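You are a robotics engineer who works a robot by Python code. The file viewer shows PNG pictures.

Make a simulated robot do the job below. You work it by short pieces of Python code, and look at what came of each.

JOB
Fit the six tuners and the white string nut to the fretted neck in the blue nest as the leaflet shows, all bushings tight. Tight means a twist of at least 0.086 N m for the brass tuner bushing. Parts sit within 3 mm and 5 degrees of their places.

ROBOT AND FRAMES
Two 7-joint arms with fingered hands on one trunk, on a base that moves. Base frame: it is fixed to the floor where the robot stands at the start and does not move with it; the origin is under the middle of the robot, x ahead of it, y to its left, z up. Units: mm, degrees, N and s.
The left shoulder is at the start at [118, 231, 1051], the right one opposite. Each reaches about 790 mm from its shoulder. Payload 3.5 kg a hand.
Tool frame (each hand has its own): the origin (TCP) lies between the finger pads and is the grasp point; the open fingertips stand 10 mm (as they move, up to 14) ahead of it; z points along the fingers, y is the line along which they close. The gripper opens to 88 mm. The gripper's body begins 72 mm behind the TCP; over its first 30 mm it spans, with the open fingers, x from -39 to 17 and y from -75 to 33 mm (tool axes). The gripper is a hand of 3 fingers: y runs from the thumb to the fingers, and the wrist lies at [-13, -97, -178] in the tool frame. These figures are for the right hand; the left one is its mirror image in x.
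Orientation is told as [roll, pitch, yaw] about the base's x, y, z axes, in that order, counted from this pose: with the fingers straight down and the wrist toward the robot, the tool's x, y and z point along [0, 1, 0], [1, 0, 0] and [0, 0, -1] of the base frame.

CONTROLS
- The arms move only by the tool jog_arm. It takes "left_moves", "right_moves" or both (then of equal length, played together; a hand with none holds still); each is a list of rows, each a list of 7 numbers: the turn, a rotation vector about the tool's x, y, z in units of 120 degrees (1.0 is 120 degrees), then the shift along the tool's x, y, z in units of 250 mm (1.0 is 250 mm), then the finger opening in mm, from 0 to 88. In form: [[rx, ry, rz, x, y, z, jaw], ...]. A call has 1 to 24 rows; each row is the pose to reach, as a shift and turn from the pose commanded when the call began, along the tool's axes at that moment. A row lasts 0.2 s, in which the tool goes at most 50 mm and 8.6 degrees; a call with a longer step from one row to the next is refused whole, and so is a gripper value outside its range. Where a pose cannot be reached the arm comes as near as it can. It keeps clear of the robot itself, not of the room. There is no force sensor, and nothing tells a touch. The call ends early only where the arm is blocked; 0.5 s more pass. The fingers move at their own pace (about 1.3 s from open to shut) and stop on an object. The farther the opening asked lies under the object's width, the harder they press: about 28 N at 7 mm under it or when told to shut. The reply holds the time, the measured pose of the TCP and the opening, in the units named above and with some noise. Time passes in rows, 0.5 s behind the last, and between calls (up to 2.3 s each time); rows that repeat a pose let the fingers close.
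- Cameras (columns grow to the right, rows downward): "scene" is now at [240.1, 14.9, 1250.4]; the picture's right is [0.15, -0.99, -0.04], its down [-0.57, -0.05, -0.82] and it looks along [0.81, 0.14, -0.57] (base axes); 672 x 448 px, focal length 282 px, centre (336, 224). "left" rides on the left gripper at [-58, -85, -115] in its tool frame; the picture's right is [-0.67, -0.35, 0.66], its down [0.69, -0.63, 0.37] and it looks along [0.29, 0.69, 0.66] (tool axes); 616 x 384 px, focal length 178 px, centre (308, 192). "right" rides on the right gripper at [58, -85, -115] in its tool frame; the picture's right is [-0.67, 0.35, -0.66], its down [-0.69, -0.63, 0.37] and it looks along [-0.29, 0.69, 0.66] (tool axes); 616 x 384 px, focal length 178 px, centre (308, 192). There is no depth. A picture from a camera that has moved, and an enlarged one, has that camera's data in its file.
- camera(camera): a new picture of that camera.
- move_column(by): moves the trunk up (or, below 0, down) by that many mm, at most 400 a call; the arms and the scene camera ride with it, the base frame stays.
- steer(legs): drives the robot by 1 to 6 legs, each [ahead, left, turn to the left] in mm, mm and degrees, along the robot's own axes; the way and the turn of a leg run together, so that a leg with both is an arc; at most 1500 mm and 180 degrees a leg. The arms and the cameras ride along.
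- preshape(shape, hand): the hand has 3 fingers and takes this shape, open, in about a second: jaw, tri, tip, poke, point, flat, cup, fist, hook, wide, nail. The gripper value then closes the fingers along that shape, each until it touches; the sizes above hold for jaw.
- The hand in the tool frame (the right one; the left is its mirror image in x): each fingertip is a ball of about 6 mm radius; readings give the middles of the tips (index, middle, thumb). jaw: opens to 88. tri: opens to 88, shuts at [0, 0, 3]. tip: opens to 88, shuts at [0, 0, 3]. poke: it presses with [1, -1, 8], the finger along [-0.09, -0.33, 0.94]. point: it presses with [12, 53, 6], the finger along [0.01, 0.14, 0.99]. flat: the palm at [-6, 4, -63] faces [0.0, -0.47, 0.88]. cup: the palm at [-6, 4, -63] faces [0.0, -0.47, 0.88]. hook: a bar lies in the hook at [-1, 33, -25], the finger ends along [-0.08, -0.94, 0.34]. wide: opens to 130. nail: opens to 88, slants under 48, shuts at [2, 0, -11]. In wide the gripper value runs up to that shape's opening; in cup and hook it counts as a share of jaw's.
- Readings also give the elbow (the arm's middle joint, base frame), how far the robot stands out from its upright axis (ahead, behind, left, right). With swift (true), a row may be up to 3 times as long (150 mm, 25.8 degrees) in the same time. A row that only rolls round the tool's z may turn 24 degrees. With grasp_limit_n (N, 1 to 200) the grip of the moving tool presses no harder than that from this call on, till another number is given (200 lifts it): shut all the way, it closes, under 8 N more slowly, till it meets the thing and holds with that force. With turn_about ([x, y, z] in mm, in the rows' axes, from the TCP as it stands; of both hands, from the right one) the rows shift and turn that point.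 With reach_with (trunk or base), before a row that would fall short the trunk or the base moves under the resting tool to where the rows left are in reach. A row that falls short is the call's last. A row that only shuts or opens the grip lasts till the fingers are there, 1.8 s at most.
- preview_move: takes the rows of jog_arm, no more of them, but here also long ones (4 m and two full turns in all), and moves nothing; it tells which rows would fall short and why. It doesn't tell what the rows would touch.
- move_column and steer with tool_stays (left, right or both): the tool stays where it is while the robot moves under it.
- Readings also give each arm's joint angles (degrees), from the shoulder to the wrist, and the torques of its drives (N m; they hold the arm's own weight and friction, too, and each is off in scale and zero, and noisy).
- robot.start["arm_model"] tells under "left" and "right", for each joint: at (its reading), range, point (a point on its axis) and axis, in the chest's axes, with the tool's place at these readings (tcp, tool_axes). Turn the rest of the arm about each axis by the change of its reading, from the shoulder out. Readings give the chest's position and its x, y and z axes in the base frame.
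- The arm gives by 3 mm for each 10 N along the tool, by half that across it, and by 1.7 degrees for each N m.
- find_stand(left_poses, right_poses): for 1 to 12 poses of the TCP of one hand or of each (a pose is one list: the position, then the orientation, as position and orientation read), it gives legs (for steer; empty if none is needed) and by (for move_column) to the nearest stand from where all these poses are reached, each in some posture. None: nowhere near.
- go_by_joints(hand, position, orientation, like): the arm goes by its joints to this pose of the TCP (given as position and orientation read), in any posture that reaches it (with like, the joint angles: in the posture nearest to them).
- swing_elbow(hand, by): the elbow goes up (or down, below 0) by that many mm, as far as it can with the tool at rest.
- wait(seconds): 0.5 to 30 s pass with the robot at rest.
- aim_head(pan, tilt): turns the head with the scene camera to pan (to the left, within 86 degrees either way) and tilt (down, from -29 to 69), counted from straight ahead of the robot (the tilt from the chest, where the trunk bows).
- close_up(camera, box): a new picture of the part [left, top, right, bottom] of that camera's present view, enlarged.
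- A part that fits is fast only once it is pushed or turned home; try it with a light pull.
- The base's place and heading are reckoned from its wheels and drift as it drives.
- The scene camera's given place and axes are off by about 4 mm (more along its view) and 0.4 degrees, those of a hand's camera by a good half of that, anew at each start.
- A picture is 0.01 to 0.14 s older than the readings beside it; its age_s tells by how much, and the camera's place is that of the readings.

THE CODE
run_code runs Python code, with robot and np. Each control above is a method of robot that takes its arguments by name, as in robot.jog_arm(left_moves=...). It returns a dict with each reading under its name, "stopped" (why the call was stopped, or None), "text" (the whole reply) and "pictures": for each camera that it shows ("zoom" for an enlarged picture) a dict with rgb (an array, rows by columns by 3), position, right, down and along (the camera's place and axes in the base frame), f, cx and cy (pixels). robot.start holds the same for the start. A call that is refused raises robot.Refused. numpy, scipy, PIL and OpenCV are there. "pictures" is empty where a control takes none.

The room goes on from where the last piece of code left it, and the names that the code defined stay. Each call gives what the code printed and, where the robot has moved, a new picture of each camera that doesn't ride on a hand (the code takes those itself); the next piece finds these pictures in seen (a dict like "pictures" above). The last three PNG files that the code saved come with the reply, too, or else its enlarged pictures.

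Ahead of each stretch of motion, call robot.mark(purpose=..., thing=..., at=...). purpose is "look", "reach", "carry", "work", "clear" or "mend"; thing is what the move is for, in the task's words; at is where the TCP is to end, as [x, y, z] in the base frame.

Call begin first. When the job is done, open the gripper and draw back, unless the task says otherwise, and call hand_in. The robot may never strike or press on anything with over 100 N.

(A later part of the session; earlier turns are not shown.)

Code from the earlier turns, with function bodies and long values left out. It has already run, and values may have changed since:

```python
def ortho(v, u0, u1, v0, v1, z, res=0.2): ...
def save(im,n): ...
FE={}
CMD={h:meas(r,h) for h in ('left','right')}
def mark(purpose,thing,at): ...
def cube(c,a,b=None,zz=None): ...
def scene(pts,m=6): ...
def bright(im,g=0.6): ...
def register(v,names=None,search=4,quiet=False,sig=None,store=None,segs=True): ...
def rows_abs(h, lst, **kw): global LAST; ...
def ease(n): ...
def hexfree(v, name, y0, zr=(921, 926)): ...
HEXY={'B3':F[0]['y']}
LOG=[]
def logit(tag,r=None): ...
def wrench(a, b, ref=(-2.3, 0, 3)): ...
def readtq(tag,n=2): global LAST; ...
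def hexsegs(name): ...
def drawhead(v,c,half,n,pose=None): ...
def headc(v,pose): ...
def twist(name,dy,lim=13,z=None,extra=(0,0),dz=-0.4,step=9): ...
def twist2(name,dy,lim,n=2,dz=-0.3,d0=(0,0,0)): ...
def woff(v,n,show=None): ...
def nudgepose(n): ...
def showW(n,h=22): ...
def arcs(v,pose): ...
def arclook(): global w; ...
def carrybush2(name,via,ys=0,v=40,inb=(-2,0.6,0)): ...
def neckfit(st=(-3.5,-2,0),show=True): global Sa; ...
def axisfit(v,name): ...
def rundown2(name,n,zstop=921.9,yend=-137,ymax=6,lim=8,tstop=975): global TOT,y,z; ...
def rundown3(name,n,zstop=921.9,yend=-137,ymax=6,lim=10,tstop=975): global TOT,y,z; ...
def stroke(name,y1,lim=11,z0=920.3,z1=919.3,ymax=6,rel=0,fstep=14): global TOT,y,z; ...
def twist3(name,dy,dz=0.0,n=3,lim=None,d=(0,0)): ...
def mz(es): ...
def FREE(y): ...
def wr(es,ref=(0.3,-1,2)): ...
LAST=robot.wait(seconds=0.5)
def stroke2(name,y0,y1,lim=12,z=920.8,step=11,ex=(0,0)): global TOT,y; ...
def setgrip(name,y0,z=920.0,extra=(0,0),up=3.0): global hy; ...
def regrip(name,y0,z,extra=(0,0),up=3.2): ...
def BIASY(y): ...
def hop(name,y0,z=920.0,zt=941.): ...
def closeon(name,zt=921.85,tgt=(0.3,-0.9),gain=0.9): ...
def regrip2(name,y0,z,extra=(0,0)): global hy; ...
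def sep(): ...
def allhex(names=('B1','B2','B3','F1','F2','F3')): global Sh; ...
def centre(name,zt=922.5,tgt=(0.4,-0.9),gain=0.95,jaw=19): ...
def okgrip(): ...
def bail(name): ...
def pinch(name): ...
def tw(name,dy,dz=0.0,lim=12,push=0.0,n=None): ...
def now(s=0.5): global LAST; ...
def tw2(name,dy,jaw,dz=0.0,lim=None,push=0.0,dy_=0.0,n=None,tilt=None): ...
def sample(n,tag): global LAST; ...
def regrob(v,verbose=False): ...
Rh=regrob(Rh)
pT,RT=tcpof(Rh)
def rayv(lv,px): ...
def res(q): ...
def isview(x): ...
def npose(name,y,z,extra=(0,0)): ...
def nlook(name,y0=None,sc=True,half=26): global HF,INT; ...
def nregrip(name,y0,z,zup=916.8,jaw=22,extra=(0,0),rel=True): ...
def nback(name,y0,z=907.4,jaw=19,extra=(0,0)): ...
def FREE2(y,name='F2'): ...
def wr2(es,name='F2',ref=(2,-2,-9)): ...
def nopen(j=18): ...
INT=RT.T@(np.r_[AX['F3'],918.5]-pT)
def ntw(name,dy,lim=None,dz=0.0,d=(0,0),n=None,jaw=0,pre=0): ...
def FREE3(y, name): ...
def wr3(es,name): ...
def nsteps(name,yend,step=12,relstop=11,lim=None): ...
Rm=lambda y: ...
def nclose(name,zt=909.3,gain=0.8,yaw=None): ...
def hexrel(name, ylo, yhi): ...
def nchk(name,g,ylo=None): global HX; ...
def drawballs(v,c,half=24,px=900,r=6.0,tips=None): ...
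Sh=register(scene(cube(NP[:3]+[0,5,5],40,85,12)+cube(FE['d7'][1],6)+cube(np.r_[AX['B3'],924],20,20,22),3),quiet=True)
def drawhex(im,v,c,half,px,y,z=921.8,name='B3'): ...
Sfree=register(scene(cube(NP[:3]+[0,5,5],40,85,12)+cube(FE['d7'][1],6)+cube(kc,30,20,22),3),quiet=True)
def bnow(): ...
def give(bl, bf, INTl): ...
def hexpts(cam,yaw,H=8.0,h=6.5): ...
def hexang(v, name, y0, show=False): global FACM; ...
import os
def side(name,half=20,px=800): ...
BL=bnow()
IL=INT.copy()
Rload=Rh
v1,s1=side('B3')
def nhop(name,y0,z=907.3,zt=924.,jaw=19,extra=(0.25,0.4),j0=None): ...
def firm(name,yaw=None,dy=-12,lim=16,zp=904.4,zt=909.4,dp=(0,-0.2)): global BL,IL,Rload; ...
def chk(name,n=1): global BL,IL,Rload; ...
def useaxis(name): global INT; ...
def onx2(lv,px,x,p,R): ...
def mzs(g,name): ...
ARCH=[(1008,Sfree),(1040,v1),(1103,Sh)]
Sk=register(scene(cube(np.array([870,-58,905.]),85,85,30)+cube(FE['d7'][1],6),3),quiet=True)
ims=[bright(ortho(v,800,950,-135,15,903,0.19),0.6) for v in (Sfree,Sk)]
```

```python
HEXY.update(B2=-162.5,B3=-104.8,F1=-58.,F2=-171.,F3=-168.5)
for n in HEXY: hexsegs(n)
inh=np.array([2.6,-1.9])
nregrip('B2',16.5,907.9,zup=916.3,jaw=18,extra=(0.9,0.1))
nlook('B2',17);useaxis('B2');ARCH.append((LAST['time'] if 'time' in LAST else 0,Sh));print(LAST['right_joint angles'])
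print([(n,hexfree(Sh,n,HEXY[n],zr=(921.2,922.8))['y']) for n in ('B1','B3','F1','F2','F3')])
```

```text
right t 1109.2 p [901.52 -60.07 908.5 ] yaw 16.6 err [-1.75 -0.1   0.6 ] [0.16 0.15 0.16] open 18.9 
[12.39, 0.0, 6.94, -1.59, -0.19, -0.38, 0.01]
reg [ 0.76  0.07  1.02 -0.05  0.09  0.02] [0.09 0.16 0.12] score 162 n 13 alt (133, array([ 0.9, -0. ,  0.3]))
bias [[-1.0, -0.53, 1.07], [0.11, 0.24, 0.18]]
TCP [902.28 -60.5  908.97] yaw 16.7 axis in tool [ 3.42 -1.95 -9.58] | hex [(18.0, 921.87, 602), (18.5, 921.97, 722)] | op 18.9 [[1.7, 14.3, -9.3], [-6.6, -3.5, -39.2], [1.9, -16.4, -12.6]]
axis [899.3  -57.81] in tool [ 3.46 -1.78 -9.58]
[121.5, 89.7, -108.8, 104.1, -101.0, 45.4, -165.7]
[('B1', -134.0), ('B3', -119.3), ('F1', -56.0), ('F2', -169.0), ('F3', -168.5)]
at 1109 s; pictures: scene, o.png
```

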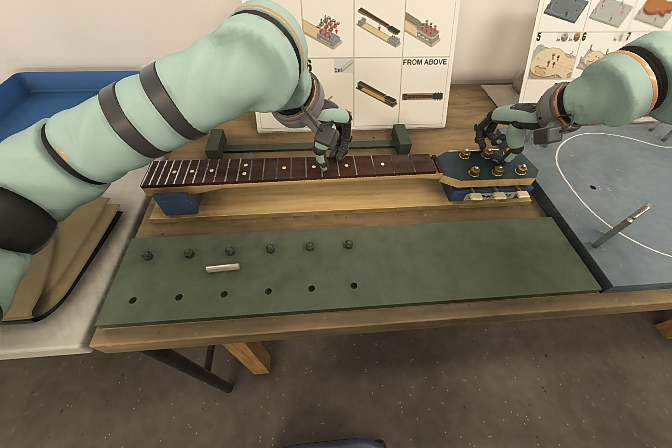

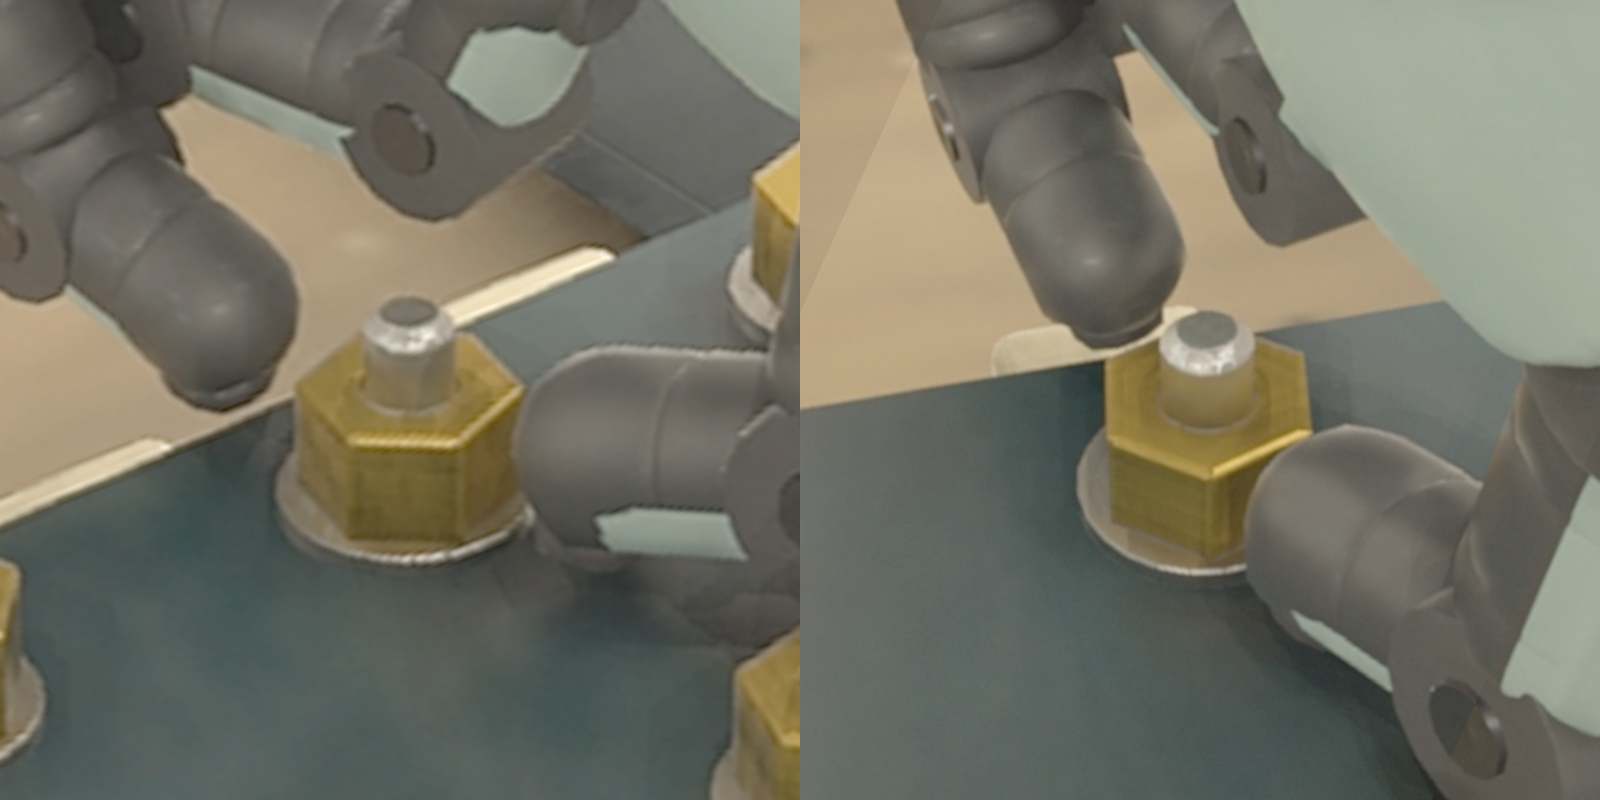

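```python
firm('B2',dy=-12,lim=16,zp=904.6,zt=909.8,dp=(0,-0.1))
```

```text
right t 1110.7 p [901.09 -60.97 910.8 ] yaw 16.6 err [-2.09 -1.69  2.24] [0.16 0.15 0.16] open 8.9 
   closed [[3.4, 9.2, -9.4], [-6.7, -2.4, -43.6], [2.9, -12.9, -11.3]] sep 22.1 OK
right t 1111.4 p [901.21 -59.52 908.5 ] yaw 15.8 err [-1.83 -0.16  3.9 ] [ 0.47 -0.18  0.37] open 8.9 
    [[2.6, 8.8, -10.8], [0.7, -12.8, -12.3]] sep 21.6 [7.45, -1.04, 3.92, -0.77, 0.17, 0.31, 0.03]
right t 1112.6 p [900.51 -59.55 908.6 ] yaw 4.0 err [-2.09  0.34  4.  ] [0.3  0.02 0.56] open 6.6 
    [[3.9, 7.3, -11.6], [-0.1, -10.7, -13.1]] sep 18.0 [9.42, -0.58, 4.34, -0.56, 0.02, 0.39, 0.04]
B2 nhold mean [ 9.28  -0.465  4.22  -0.86   0.015  0.34   0.03 ] sd [0.198 0.163 0.17  0.424 0.007 0.071 0.014]
    [[3.9, 7.3, -11.6], [-0.1, -10.7, -13.1]] sep 18.0 op 6.6 z [900.5 -59.6 908.6]
   Mz each [0.12 0.1 ] corrected 0.104 F [-0.2 -0.8  6.8] idx x 3.9 th x -0.1
reg [ 0.56  0.39 -0.21 -0.04  0.09 -0.03] [0.1  0.14 0.12] score 163 n 15 alt None
bias [[-1.13, 1.02, 4.38], [0.26, 0.11, 0.53]]
TCP [901.47 -58.88 908.98] yaw 4.0 axis in tool [ 1.18 -1.92 -9.58] | hex [(17.5, 921.57, 326)] | op 6.6 [[3.9, 7.3, -11.6], [-6.6, -2.5, -48.8], [-0.1, -10.7, -13.1]]
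   ==> hex 17.5 (score 326) rel 13.5 wrench [-0.24  -0.753  6.786  0.107] tips x 3.9 -0.1 sep 18.0 TCP z 908.98 gauge 0.076
at 1113 s; pictures: scene, o.png
```

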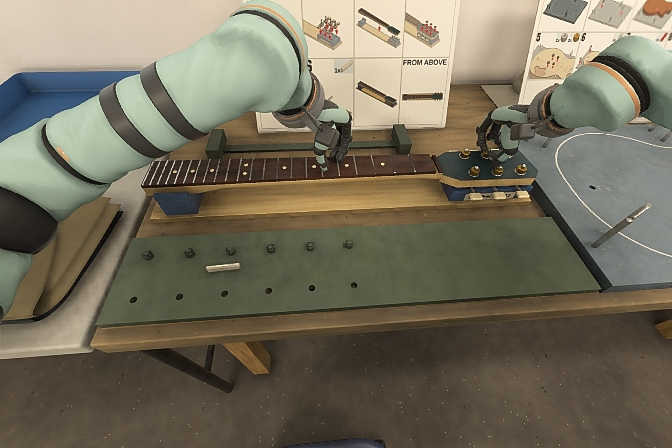

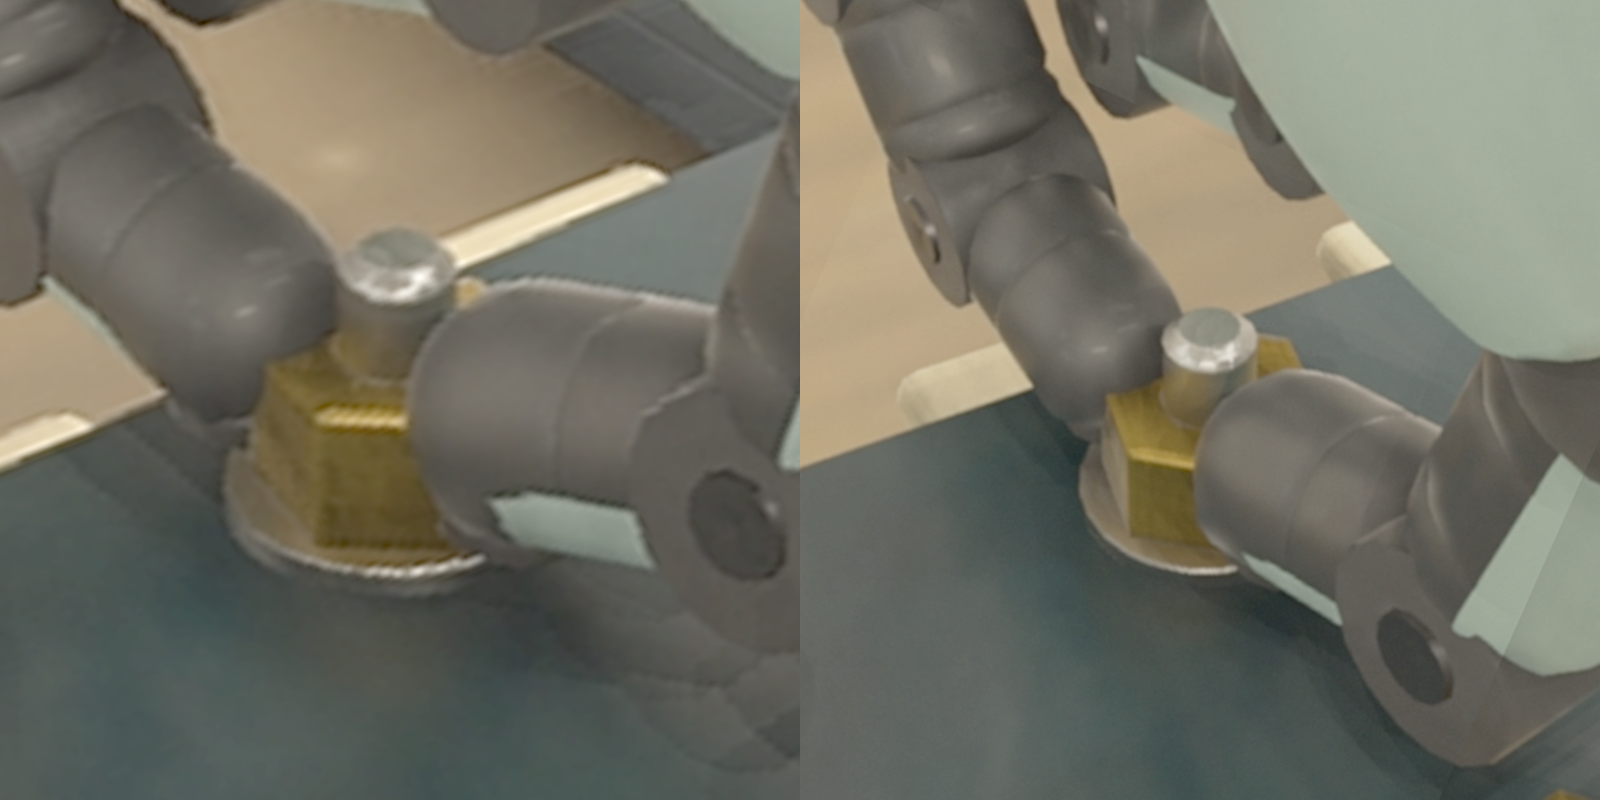

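```python
def release(j=17.5,up=3.2):
    p0,R0=CMD['right'];mark('clear','brass tuner bushing',p0+[0,0,up])
    rows_abs('right',[(p0,R0,j),(p0+[0,0,up*0.5],R0,j),(p0+[0,0,up],R0,j)],grasp_limit_n=6);logit('open')
ntw('B2',-4,n=1,d=(-0.5,0))
m,r=chk('B2',1);os.replace('o.png','o2.png')
release();nlook('B2',15);ARCH.append((0,Sh))
```

```text
right t 1113.8 p [900.39 -59.47 908.7 ] yaw 0.2 err [-2.08  1.07  4.1 ] [ 0.1  -0.1   0.65] open 6.1 
    [[3.9, 7.3, -11.6], [-0.1, -10.7, -13.1]] sep 18.0 [7.48, 0.09, 2.63, -2.1, -0.04, 1.03, -0.09]
B2 nhold mean [ 7.415  0.45   2.655 -1.88  -0.05   0.95  -0.07 ] sd [0.092 0.509 0.035 0.311 0.014 0.113 0.028]
    [[3.9, 7.3, -11.6], [-0.1, -10.7, -13.1]] sep 18.0 op 6.6 z [900.5 -59.6 908.5]
   Mz each [0.14 0.15] corrected 0.091 F [-4.  -1.5  9.1] idx x 3.9 th x -0.1
reg [ 1.04  0.24  0.38  0.02  0.06 -0.03] [0.09 0.13 0.12] score 176 n 15 alt None
bias [[-1.28, 1.72, 4.36], [0.12, -0.04, 0.62]]
TCP [901.2  -58.83 908.96] yaw 0.1 axis in tool [ 0.95 -1.7  -9.6 ] | hex [(15.5, 921.4, 337)] | op 6.6 [[3.9, 7.3, -11.6], [-6.6, -2.5, -48.8], [-0.1, -10.7, -13.1]]
   ==> hex 16.0 (score 336) rel 15.9 wrench [-4.039 -1.498  9.064  0.143] tips x 3.9 -0.1 sep 18.0 TCP z 908.96 gauge 0.100
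right t 1115.8 p [900.73 -61.24 908.6 ] yaw -0.4 err [-1.74 -0.69  0.8 ] [0.1  0.2  0.15] open 17.6 
reg [ 1.07 -0.1   0.18 -0.06  0.09 -0.01] [0.1  0.15 0.12] score 165 n 14 alt (86, array([ 0.1, -0.1,  0.6]))
bias [[-0.51, -0.24, 1.05], [0.04, 0.29, 0.14]]
TCP [901.96 -60.79 908.85] yaw -0.4 axis in tool [ 2.88 -2.54 -9.73] | hex [(17.5, 921.73, 439), (17.5, 921.8, 617)] | op 17.6 [[3.1, 15.0, -10.7], [-7.1, -3.2, -41.4], [1.6, -15.3, -11.4]]
at 1116 s; pictures: scene, o2.png, o.png
```

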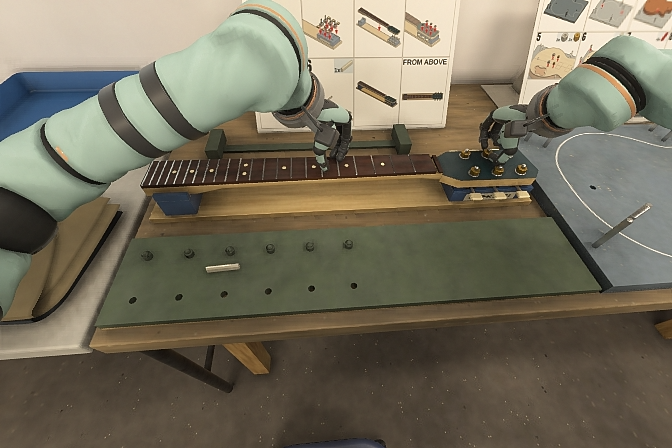

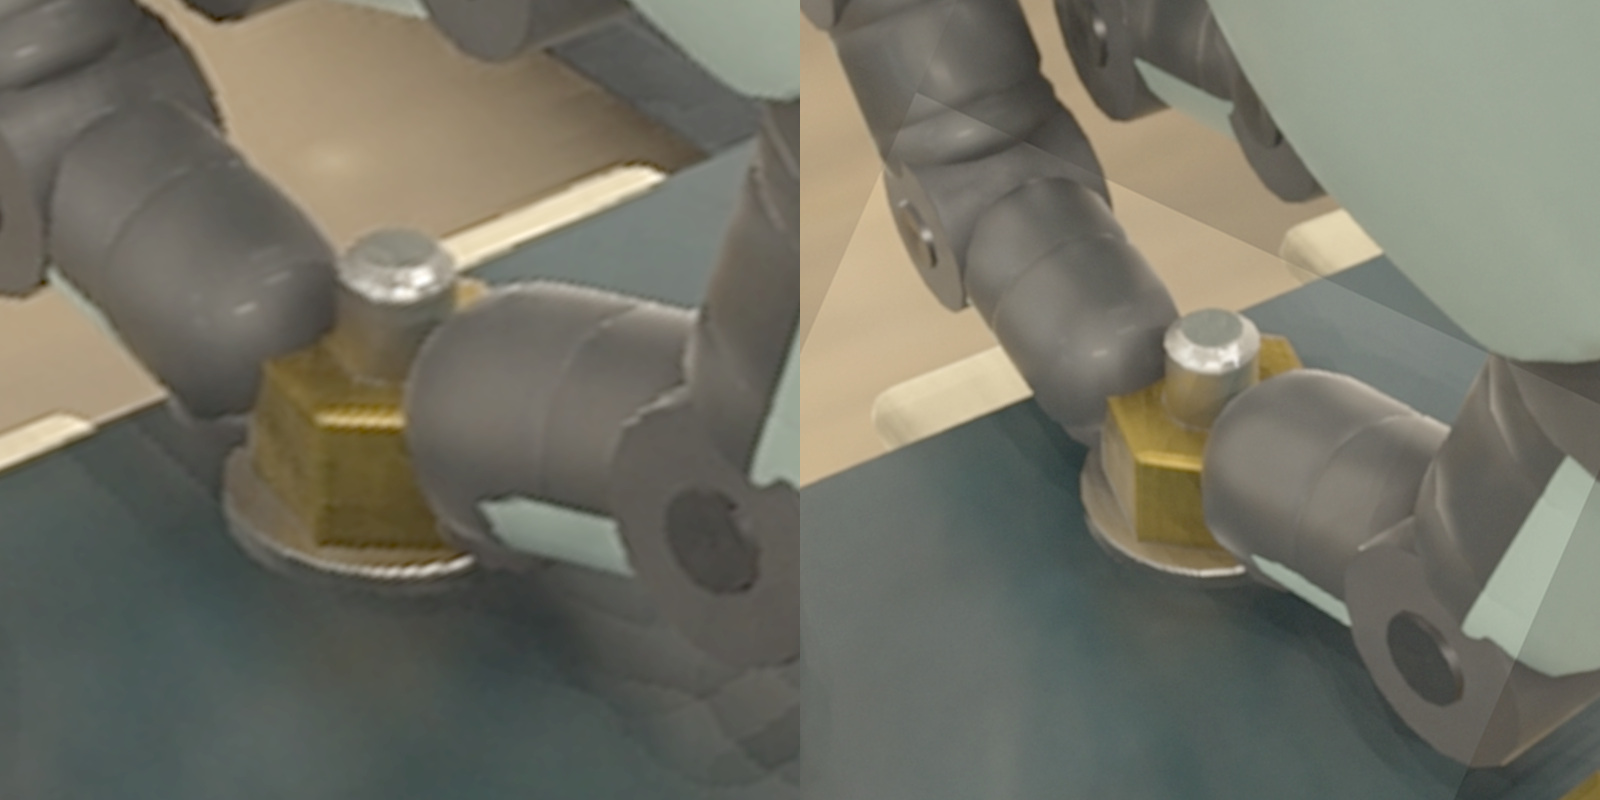

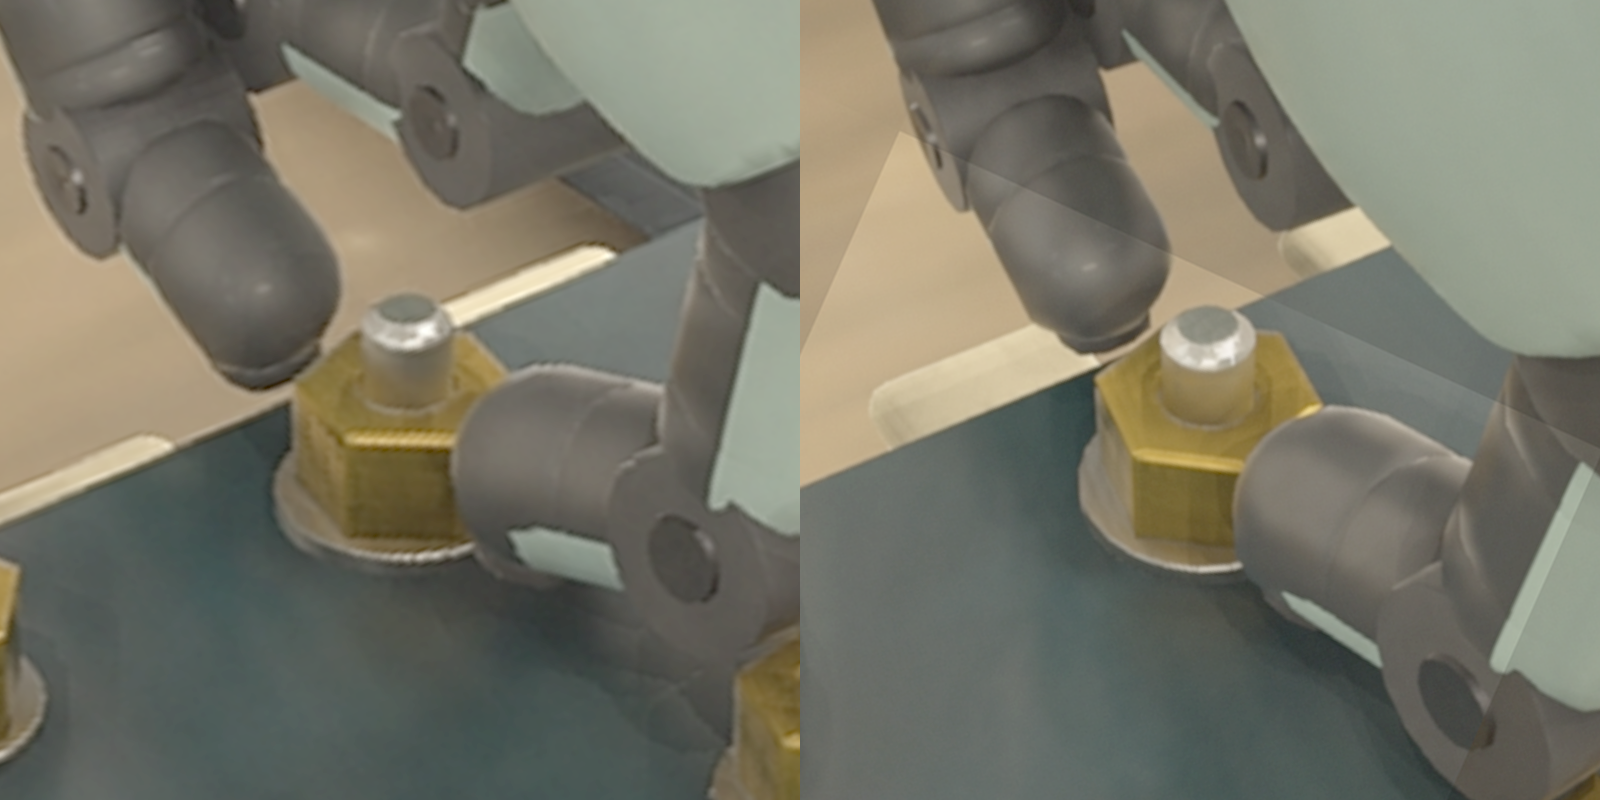

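```python
HEXY['B2']=-162.5;hexsegs('B2');inh=np.array([3.0,-1.9])
print([(n,hexfree(Sh,n,HEXY[n],zr=(921.2,922.8))['y']) for n in ('B1','F1','F3')])
nhop('B1',-13,z=907.9,jaw=17.5,extra=(0.7,0.1));useaxis('B1');ARCH.append((0,Sh))
print([(n,hexfree(Sh,n,HEXY[n],zr=(921.2,922.8))['y']) for n in ('B2','B3','F2','F3')])
```

```text
[('B1', -133.5), ('F1', -56.0), ('F3', -168.0)]
right t 1117.4 p [899.07 -21.24 911.2 ] yaw -12.9 err [-3.22  0.22  3.3 ] [0.19 0.37 0.15] open 18.2 
[11.85, 0.33, 5.95, -1.74, -0.02, -0.21, 0.03] [125.7, 80.2, -109.4, 111.0, -130.6, 69.5, -120.1]
reg [ 0.74  0.69  0.09 -0.06  0.05 -0.  ] [0.14 0.12 0.15] score 129 n 14 alt (83, array([ 1. , -0.9, -1.7]))
bias [[-2.47, 0.78, 2.9], [0.13, 0.42, 0.15]]
TCP [899.82 -20.68 910.8 ] yaw -12.8 axis in tool [ 2.54 -0.7  -7.72] | hex [(-130.5, 921.9, 342), (-134.5, 921.9, 621)] | op 18.2 [[2.0, 15.2, -11.2], [-6.5, -2.5, -40.7], [2.1, -16.5, -11.4]]
[array([900.23, -18.21]), array([899.98, -18.33])]
axis [899.98 -18.33] in tool [ 2.33 -0.15 -7.7 ]
[('B2', -162.5), ('B3', -105.3), ('F2', -170.5), ('F3', -167.5)]
at 1117 s; pictures: scene, o.png
```

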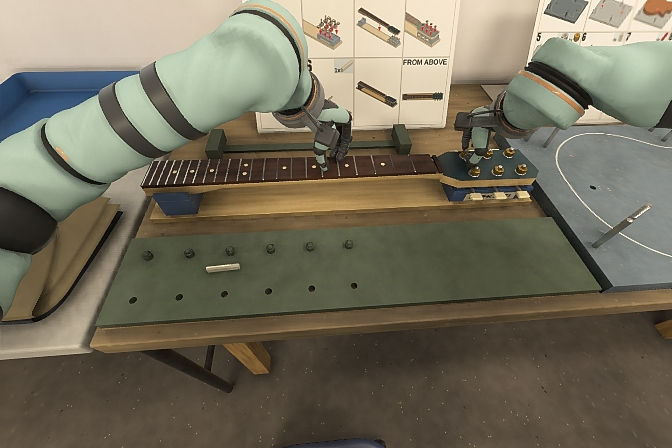

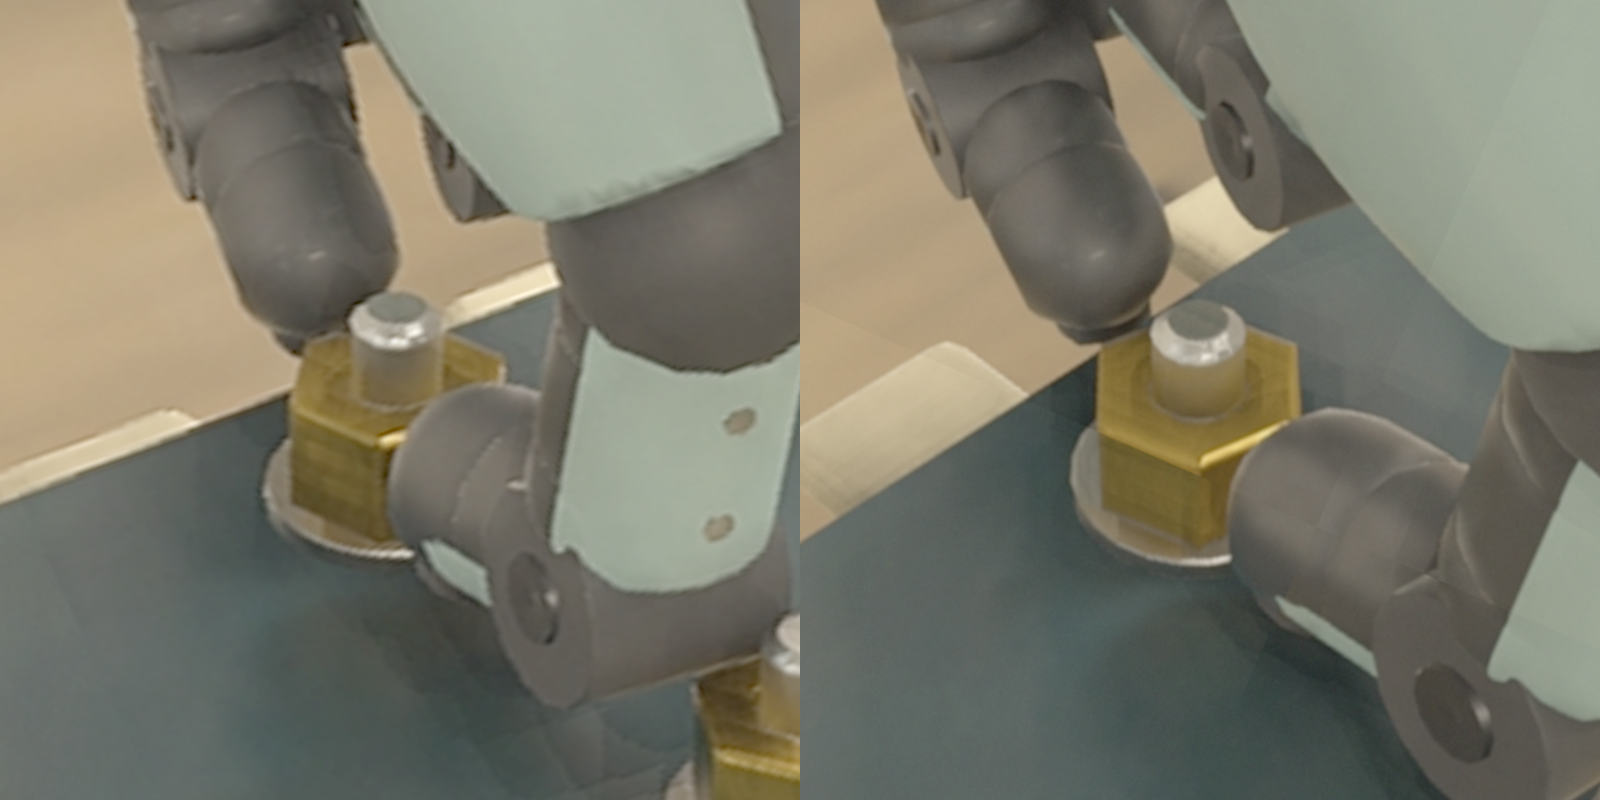

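```python
firm('B1',dy=-16,lim=15,zp=904.5,zt=909.0,dp=(0,0))
```

```text
right t 1118.9 p [900.01 -21.37 910.4 ] yaw -12.8 err [-3.52  0.93  3.65] [0.16 0.27 0.15] open 9.2 
   closed [[3.1, 9.3, -10.9], [-6.6, -2.9, -44.5], [2.0, -12.3, -12.4]] sep 21.6 OK
right t 1119.6 p [900.84 -20.9  909.6 ] yaw -13.8 err [-2.64  1.41  5.1 ] [0.27 0.24 0.26] open 9.5 
    [[3.1, 9.3, -10.9], [2.0, -12.3, -12.4]] sep 21.6 [10.02, -0.49, 4.76, -1.04, 0.15, 0.14, 0.01]
right t 1121.2 p [900.24 -22.03 907.1 ] yaw -29.7 err [-2.45  0.34  2.6 ] [0.1  0.17 0.35] open 7.9 
    [[6.7, 7.9, -11.5], [2.1, -12.7, -11.9]] sep 20.6 [11.57, -1.13, 5.78, -2.14, -0.2, -0.79, 0.16]
B1 nhold mean [11.57  -0.995  5.68  -1.88  -0.23  -0.845  0.16 ] sd [0.    0.191 0.141 0.368 0.042 0.078 0.   ]
    [[6.7, 7.9, -11.5], [2.1, -12.7, -11.9]] sep 20.6 op 7.9 z [900.2 -22.  907.1]
   Mz each [0.03 0.01] corrected 0.086 F [5.1 2.8 4.6] idx x 6.7 th x 2.1
reg [ 0.13 -0.45  0.35 -0.04  0.02 -0.07] [0.15 0.12 0.15] score 105 n 15 alt None
bias [[-2.36, -0.77, 3.81], [0.06, 0.2, 0.27]]
TCP [900.33 -23.14 908.31] yaw -29.7 axis in tool [  4.04  -2.95 -10.29] | hex [(-20.499999999999996, 921.67, 391)] | op 7.9 [[6.7, 7.9, -11.5], [-7.1, -2.6, -49.2], [2.1, -12.7, -11.9]]
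   ==> hex -20.5 (score 390) rel 9.2 wrench [5.108 2.768 4.599 0.02 ] tips x 6.7 2.1 sep 20.6 TCP z 908.31 gauge -0.045
at 1122 s; pictures: scene, o.png
```

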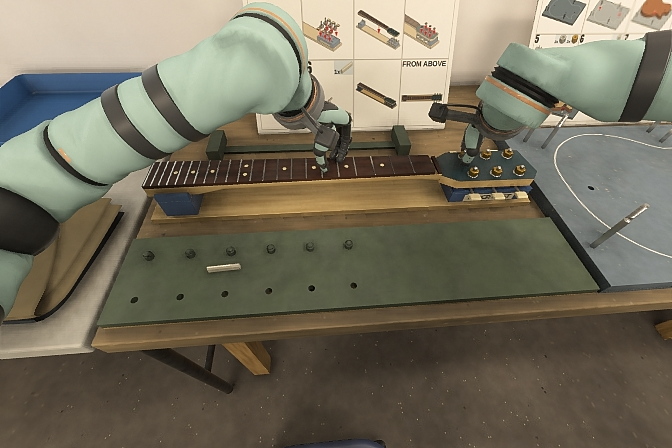

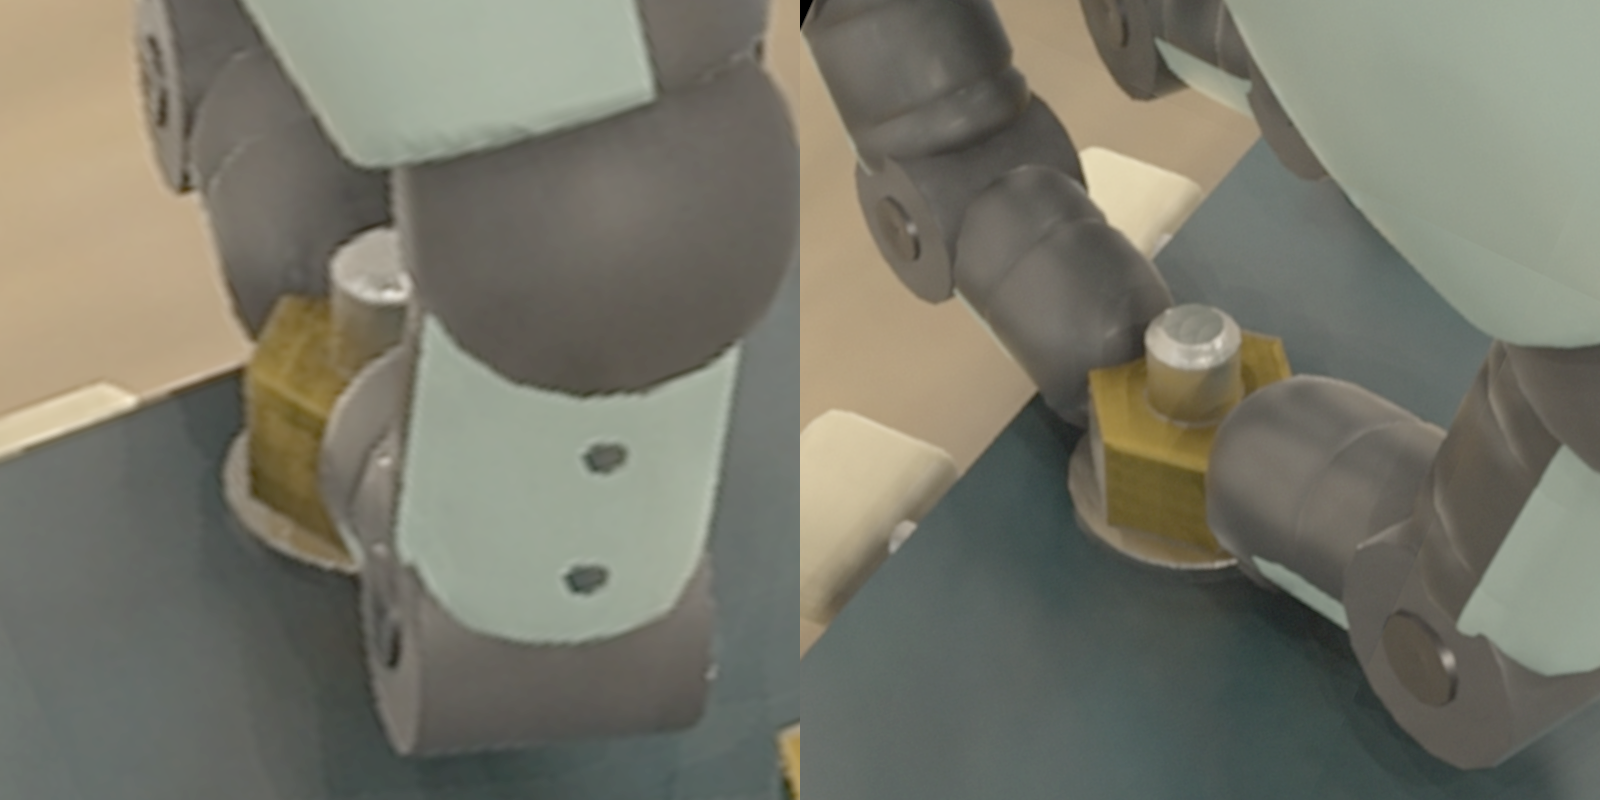

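```python
ntw('B1',-7,n=1,d=(0.2,0))
chk('B1',1)
```

```text
right t 1122.4 p [900.18 -22.76 908.5 ] yaw -36.8 err [-2.28 -0.61  4.  ] [ 0.04 -0.28  0.16] open 7.9 
    [[6.7, 7.9, -11.5], [2.1, -12.7, -11.9]] sep 20.6 [12.83, -1.22, 5.51, -1.83, -0.25, -1.07, 0.17]
B1 nhold mean [12.575 -1.165  5.825 -1.8   -0.275 -1.145  0.185] sd [0.361 0.078 0.445 0.042 0.035 0.106 0.021]
    [[6.7, 7.9, -11.5], [2.1, -12.7, -11.9]] sep 20.6 op 7.9 z [900.3 -22.7 908.5]
   Mz each [-0. -0.] corrected 0.090 F [7.1 2.  4.7] idx x 6.7 th x 2.1
reg [-0.78 -0.96 -0.52 -0.06  0.05 -0.07] [0.16 0.12 0.15] score 100 n 12 alt (92, array([-0.7, -1.5, -0.2]))
bias [[-2.79, -1.08, 3.63], [-0.1, -0.17, 0.09]]
TCP [899.66 -23.23 908.13] yaw -36.9 axis in tool [  4.09  -2.87 -10.48] | hex [(-28.5, 921.67, 410)] | op 7.9 [[6.7, 7.9, -11.5], [-7.1, -2.6, -49.2], [2.1, -12.7, -11.9]]
   ==> hex -28.5 (score 409) rel 8.4 wrench [ 7.059  2.03   4.68  -0.002] tips x 6.7 2.1 sep 20.6 TCP z 908.13 gauge -0.058
at 1123 s; pictures: scene, o.png
```

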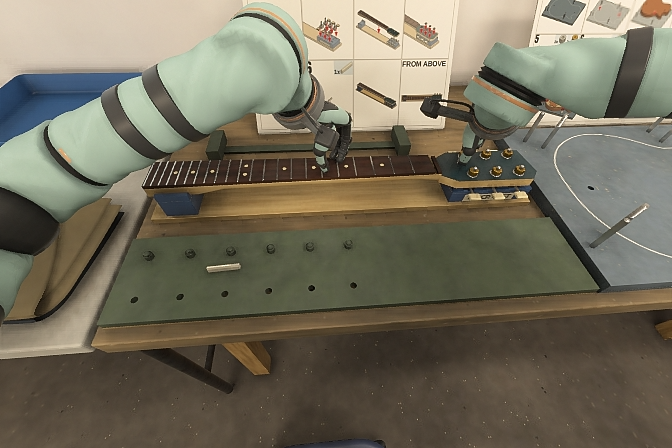

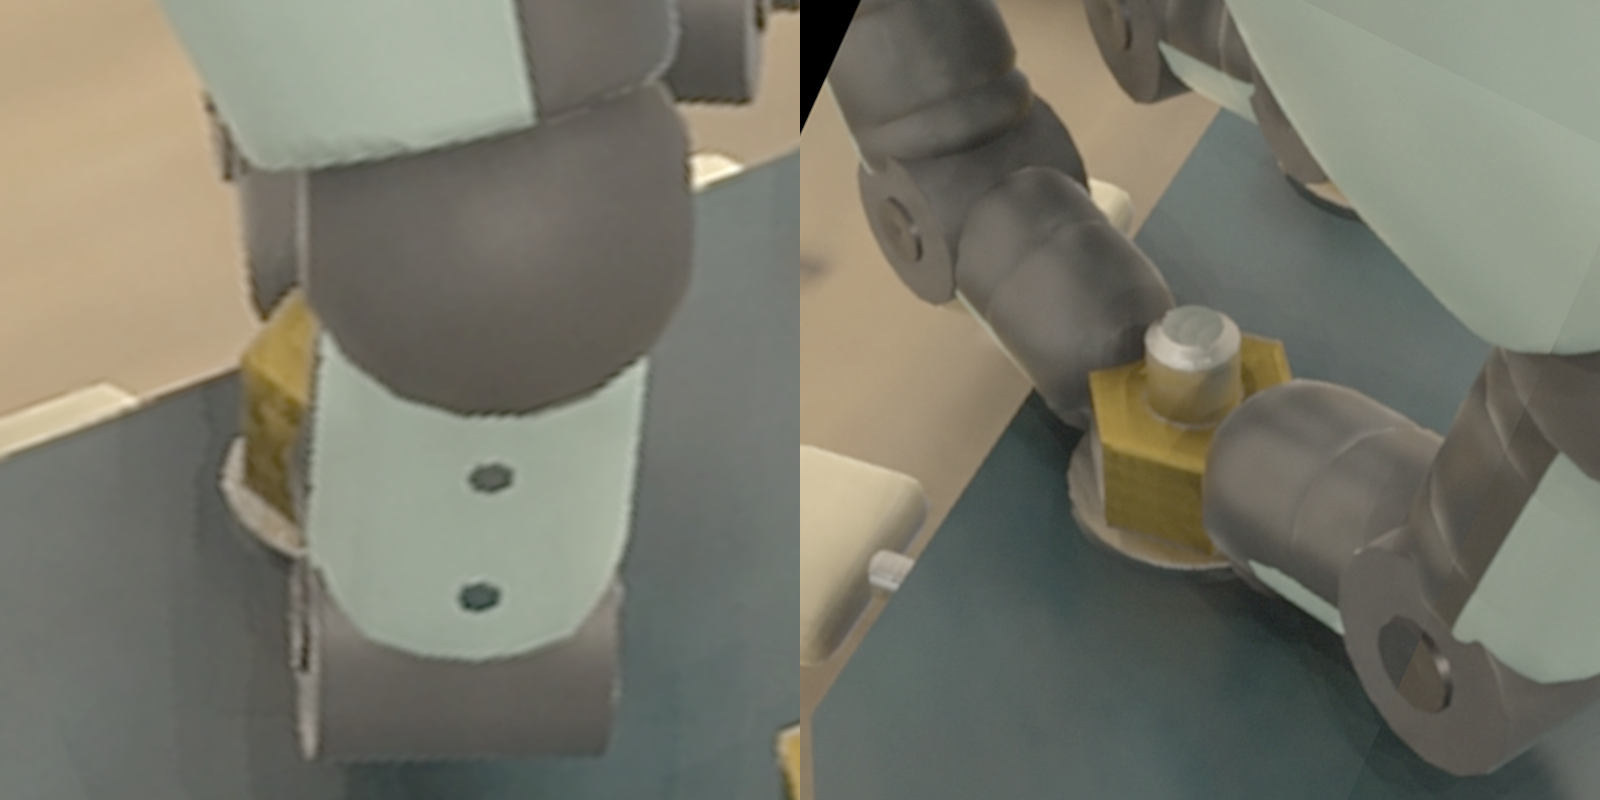

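```python
ntw('B1',-12,n=2,d=(-0.4,-0.1))
chk('B1',1)
```

```text
right t 1123.6 p [897.67 -22.43 908.6 ] yaw -48.8 err [-3.85 -0.32  4.1 ] [0.   0.   0.25] open 7.6 
    [[6.7, 7.9, -11.5], [2.1, -12.7, -11.9]] sep 20.6 [13.87, 0.0, 6.21, -3.1, -0.75, -1.0, 0.23]
B1 nhold mean [14.06  -0.1    5.975 -2.995 -0.77  -1.005  0.195] sd [0.269 0.141 0.332 0.148 0.028 0.007 0.049]
    [[6.7, 7.9, -11.5], [2.1, -12.7, -11.9]] sep 20.6 op 7.6 z [897.7 -22.4 908.6]
   Mz each [ 0.04 -0.03] corrected 0.084 F [6.1 2.7 2. ] idx x 6.7 th x 2.1
reg [-0.02 -0.69 -0.42 -0.08 -0.   -0.06] [0.16 0.14 0.16] score 84 n 14 alt (77, array([-0. , -1.4, -0.4]))
bias [[-3.2, -1.02, 3.74], [-0.08, 0.0, 0.19]]
TCP [898.32 -23.13 908.24] yaw -48.8 axis in tool [  4.26  -2.71 -10.37] | hex [(-41.50000000000001, 921.81, 354)] | op 7.6 [[6.7, 7.9, -11.5], [-7.1, -2.6, -49.2], [2.1, -12.7, -11.9]]
   ==> hex -41.5 (score 354) rel 7.3 wrench [6.101 2.692 2.047 0.004] tips x 6.7 2.1 sep 20.6 TCP z 908.24 gauge -0.051
at 1124 s; pictures: scene, o.png
```

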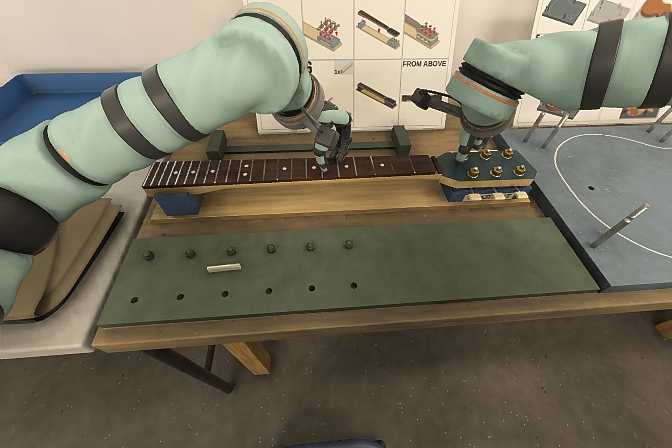

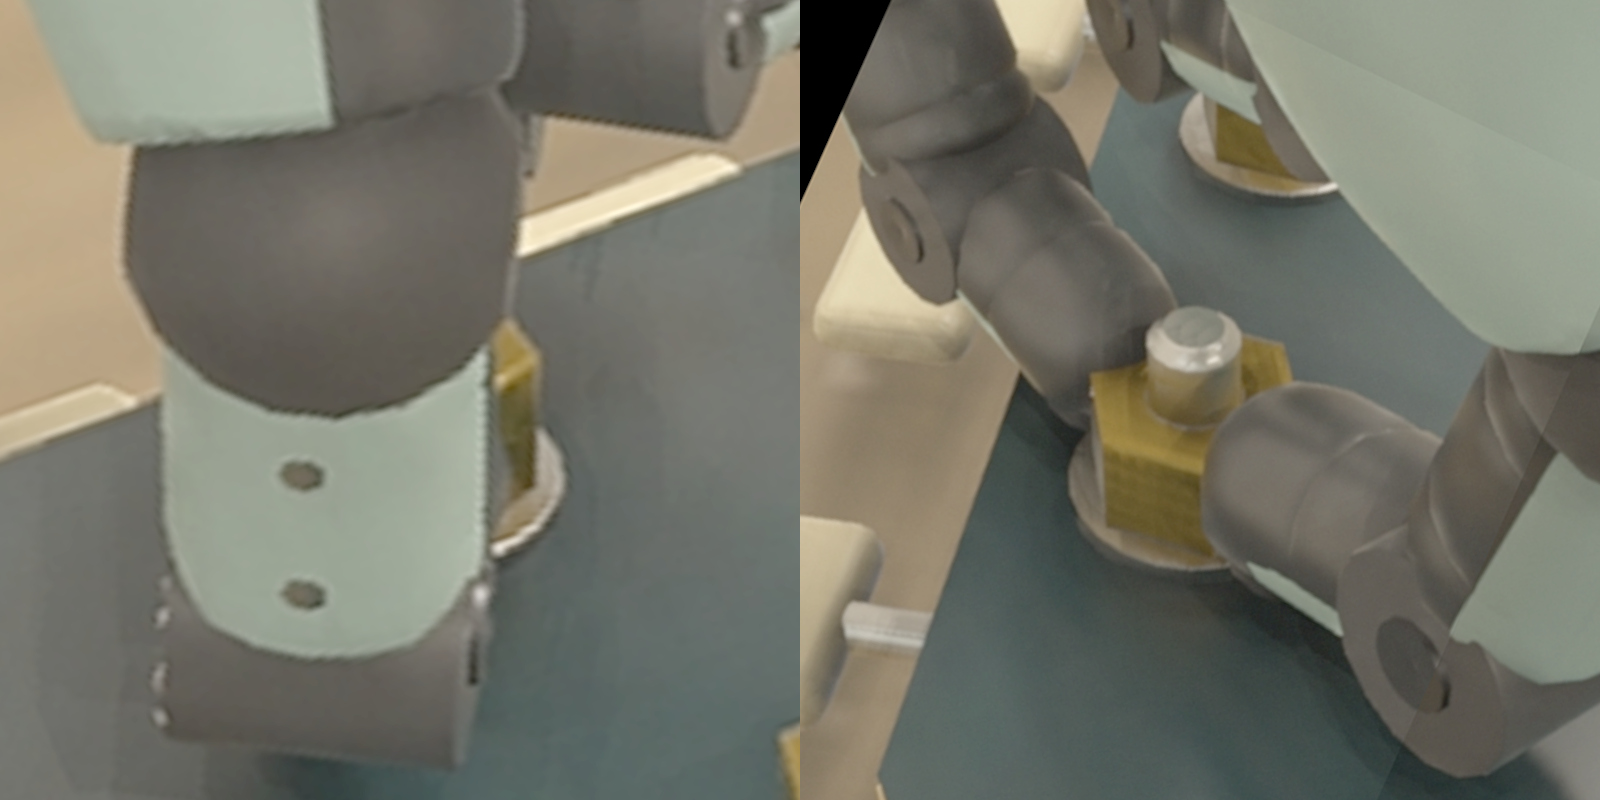

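```python
def runon(name,n,dy=-12,relmax=11.5,d=(-0.1,0)):
    global BL,IL,Rload
    for k in range(n):
        ntw(name,dy,n=2,d=d);g=LOG[-1:];m=mzs(g,name);r=nchk(name,g);BL=bnow();IL=INT.copy();Rload=Rh
        if r>relmax or sep()<19 or m>0.16 or pT[2]<907.2: print('STOP');break
runon('B1',3)
```

```text
right t 1124.8 p [897.09 -21.52 909.4 ] yaw -60.4 err [-3.82  0.25  4.9 ] [0.45 0.02 0.56] open 7.7 
    [[6.7, 7.9, -11.5], [2.2, -11.6, -12.1]] sep 19.5 [14.44, -0.54, 6.62, -2.59, -0.77, -1.57, 0.27]
   Mz each [0.02] corrected 0.157 F [10.2  0.1  4.2] idx x 6.7 th x 2.2
reg [-0.94 -1.03 -0.89  0.01 -0.01  0.06] [0.16 0.16 0.17] score 65 n 12 alt (40, array([-0.2, -0. ,  0.6]))
bias [[-3.76, -0.75, 3.56], [0.45, 0.01, 0.62]]
TCP [897.15 -22.52 908.06] yaw -60.4 axis in tool [  4.32  -2.48 -10.5 ] | hex [(-52.00000000000001, 921.94, 297)] | op 7.7 [[6.7, 7.9, -11.5], [-7.1, -2.6, -49.2], [2.2, -11.6, -12.1]]
   ==> hex -52.0 (score 297) rel 8.4 wrench [10.222  0.051  4.152  0.024] tips x 6.7 2.2 sep 19.5 TCP z 908.06 gauge -0.082
right t 1125.7 p [895.76 -20.96 907.9 ] yaw -72.4 err [-4.6   0.45  3.4 ] [0.26 0.18 0.65] open 7.7 
    [[6.7, 7.9, -11.5], [2.2, -11.6, -12.1]] sep 19.5 [14.03, 0.54, 5.86, -2.43, -0.51, -1.22, 0.25]
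   Mz each [0.09] corrected 0.197 F [ 8.4 -1.   5.5] idx x 6.7 th x 2.2
reg [-0.38 -0.24  0.18 -0.05 -0.04 -0.02] [0.17 0.18 0.18] score 61 n 14 alt (30, array([-0.4, -0.4, -0.4]))
bias [[-4.2, -0.37, 3.7], [0.2, 0.14, 0.62]]
TCP [896.16 -21.78 908.2 ] yaw -72.4 axis in tool [  4.32  -2.27 -10.38] | hex [(-63.0, 921.97, 312)] | op 7.7 [[6.7, 7.9, -11.5], [-7.1, -2.6, -49.2], [2.2, -11.6, -12.1]]
   ==> hex -63.5 (score 311) rel 8.9 wrench [ 8.424 -1.015  5.545  0.087] tips x 6.7 2.2 sep 19.5 TCP z 908.20 gauge -0.070
STOP
at 1126 s; pictures: scene, o.png
```

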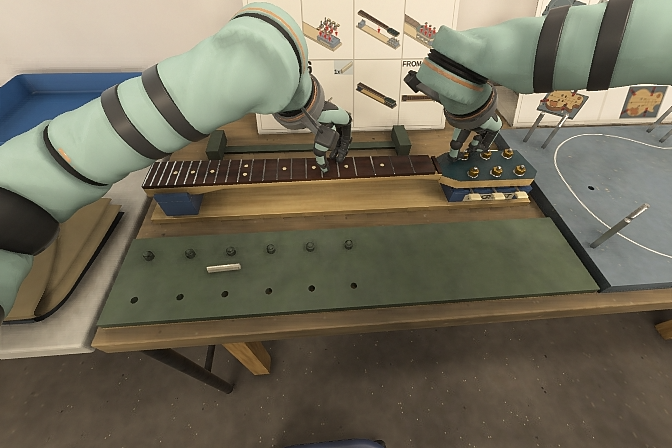

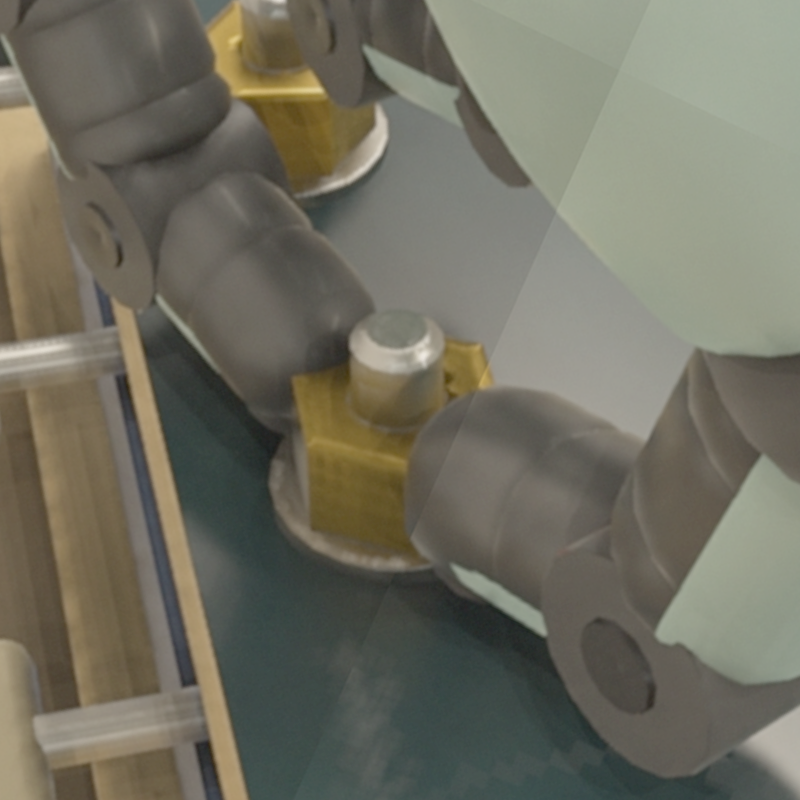

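```python
ntw('B1',-8,n=2,d=(-0.4,0))
chk('B1',1)
```

```text
right t 1126.4 p [895.29 -20.13 909.4 ] yaw -80.8 err [-4.4   1.01  4.9 ] [ 0.11 -0.08  0.25] open 7.6 
    [[6.9, 8.2, -10.7], [2.2, -11.6, -12.1]] sep 19.8 [16.35, 1.06, 5.3, -3.58, -0.74, -1.05, 0.23]
B1 nhold mean [15.53   0.64   5.435 -3.15  -0.475 -1.02   0.2  ] sd [1.16  0.594 0.191 0.608 0.375 0.042 0.042]
    [[6.9, 8.2, -10.7], [2.2, -11.6, -12.1]] sep 19.8 op 7.7 z [895.3 -20.  909.3]
   Mz each [0.06 0.06] corrected 0.151 F [ 7.  -1.5  3.8] idx x 6.9 th x 2.2
reg [-1.29 -1.16 -0.51 -0.03 -0.02  0.07] [0.15 0.19 0.2 ] score 89 n 8 alt (77, array([-1.1, -1.5,  0.3]))
bias [[-4.22, 0.28, 3.43], [0.1, -0.2, 0.22]]
TCP [895.48 -20.87 907.93] yaw -80.8 axis in tool [  4.47  -1.83 -10.62] | hex [(-72.5, 922.06, 316)] | op 7.7 [[6.9, 8.2, -10.7], [-7.1, -2.6, -49.2], [2.2, -11.6, -12.1]]
   ==> hex -72.0 (score 314) rel 8.8 wrench [ 7.002 -1.471  3.764  0.06 ] tips x 6.9 2.2 sep 19.8 TCP z 907.93 gauge -0.061
at 1127 s; pictures: scene, o.png
```

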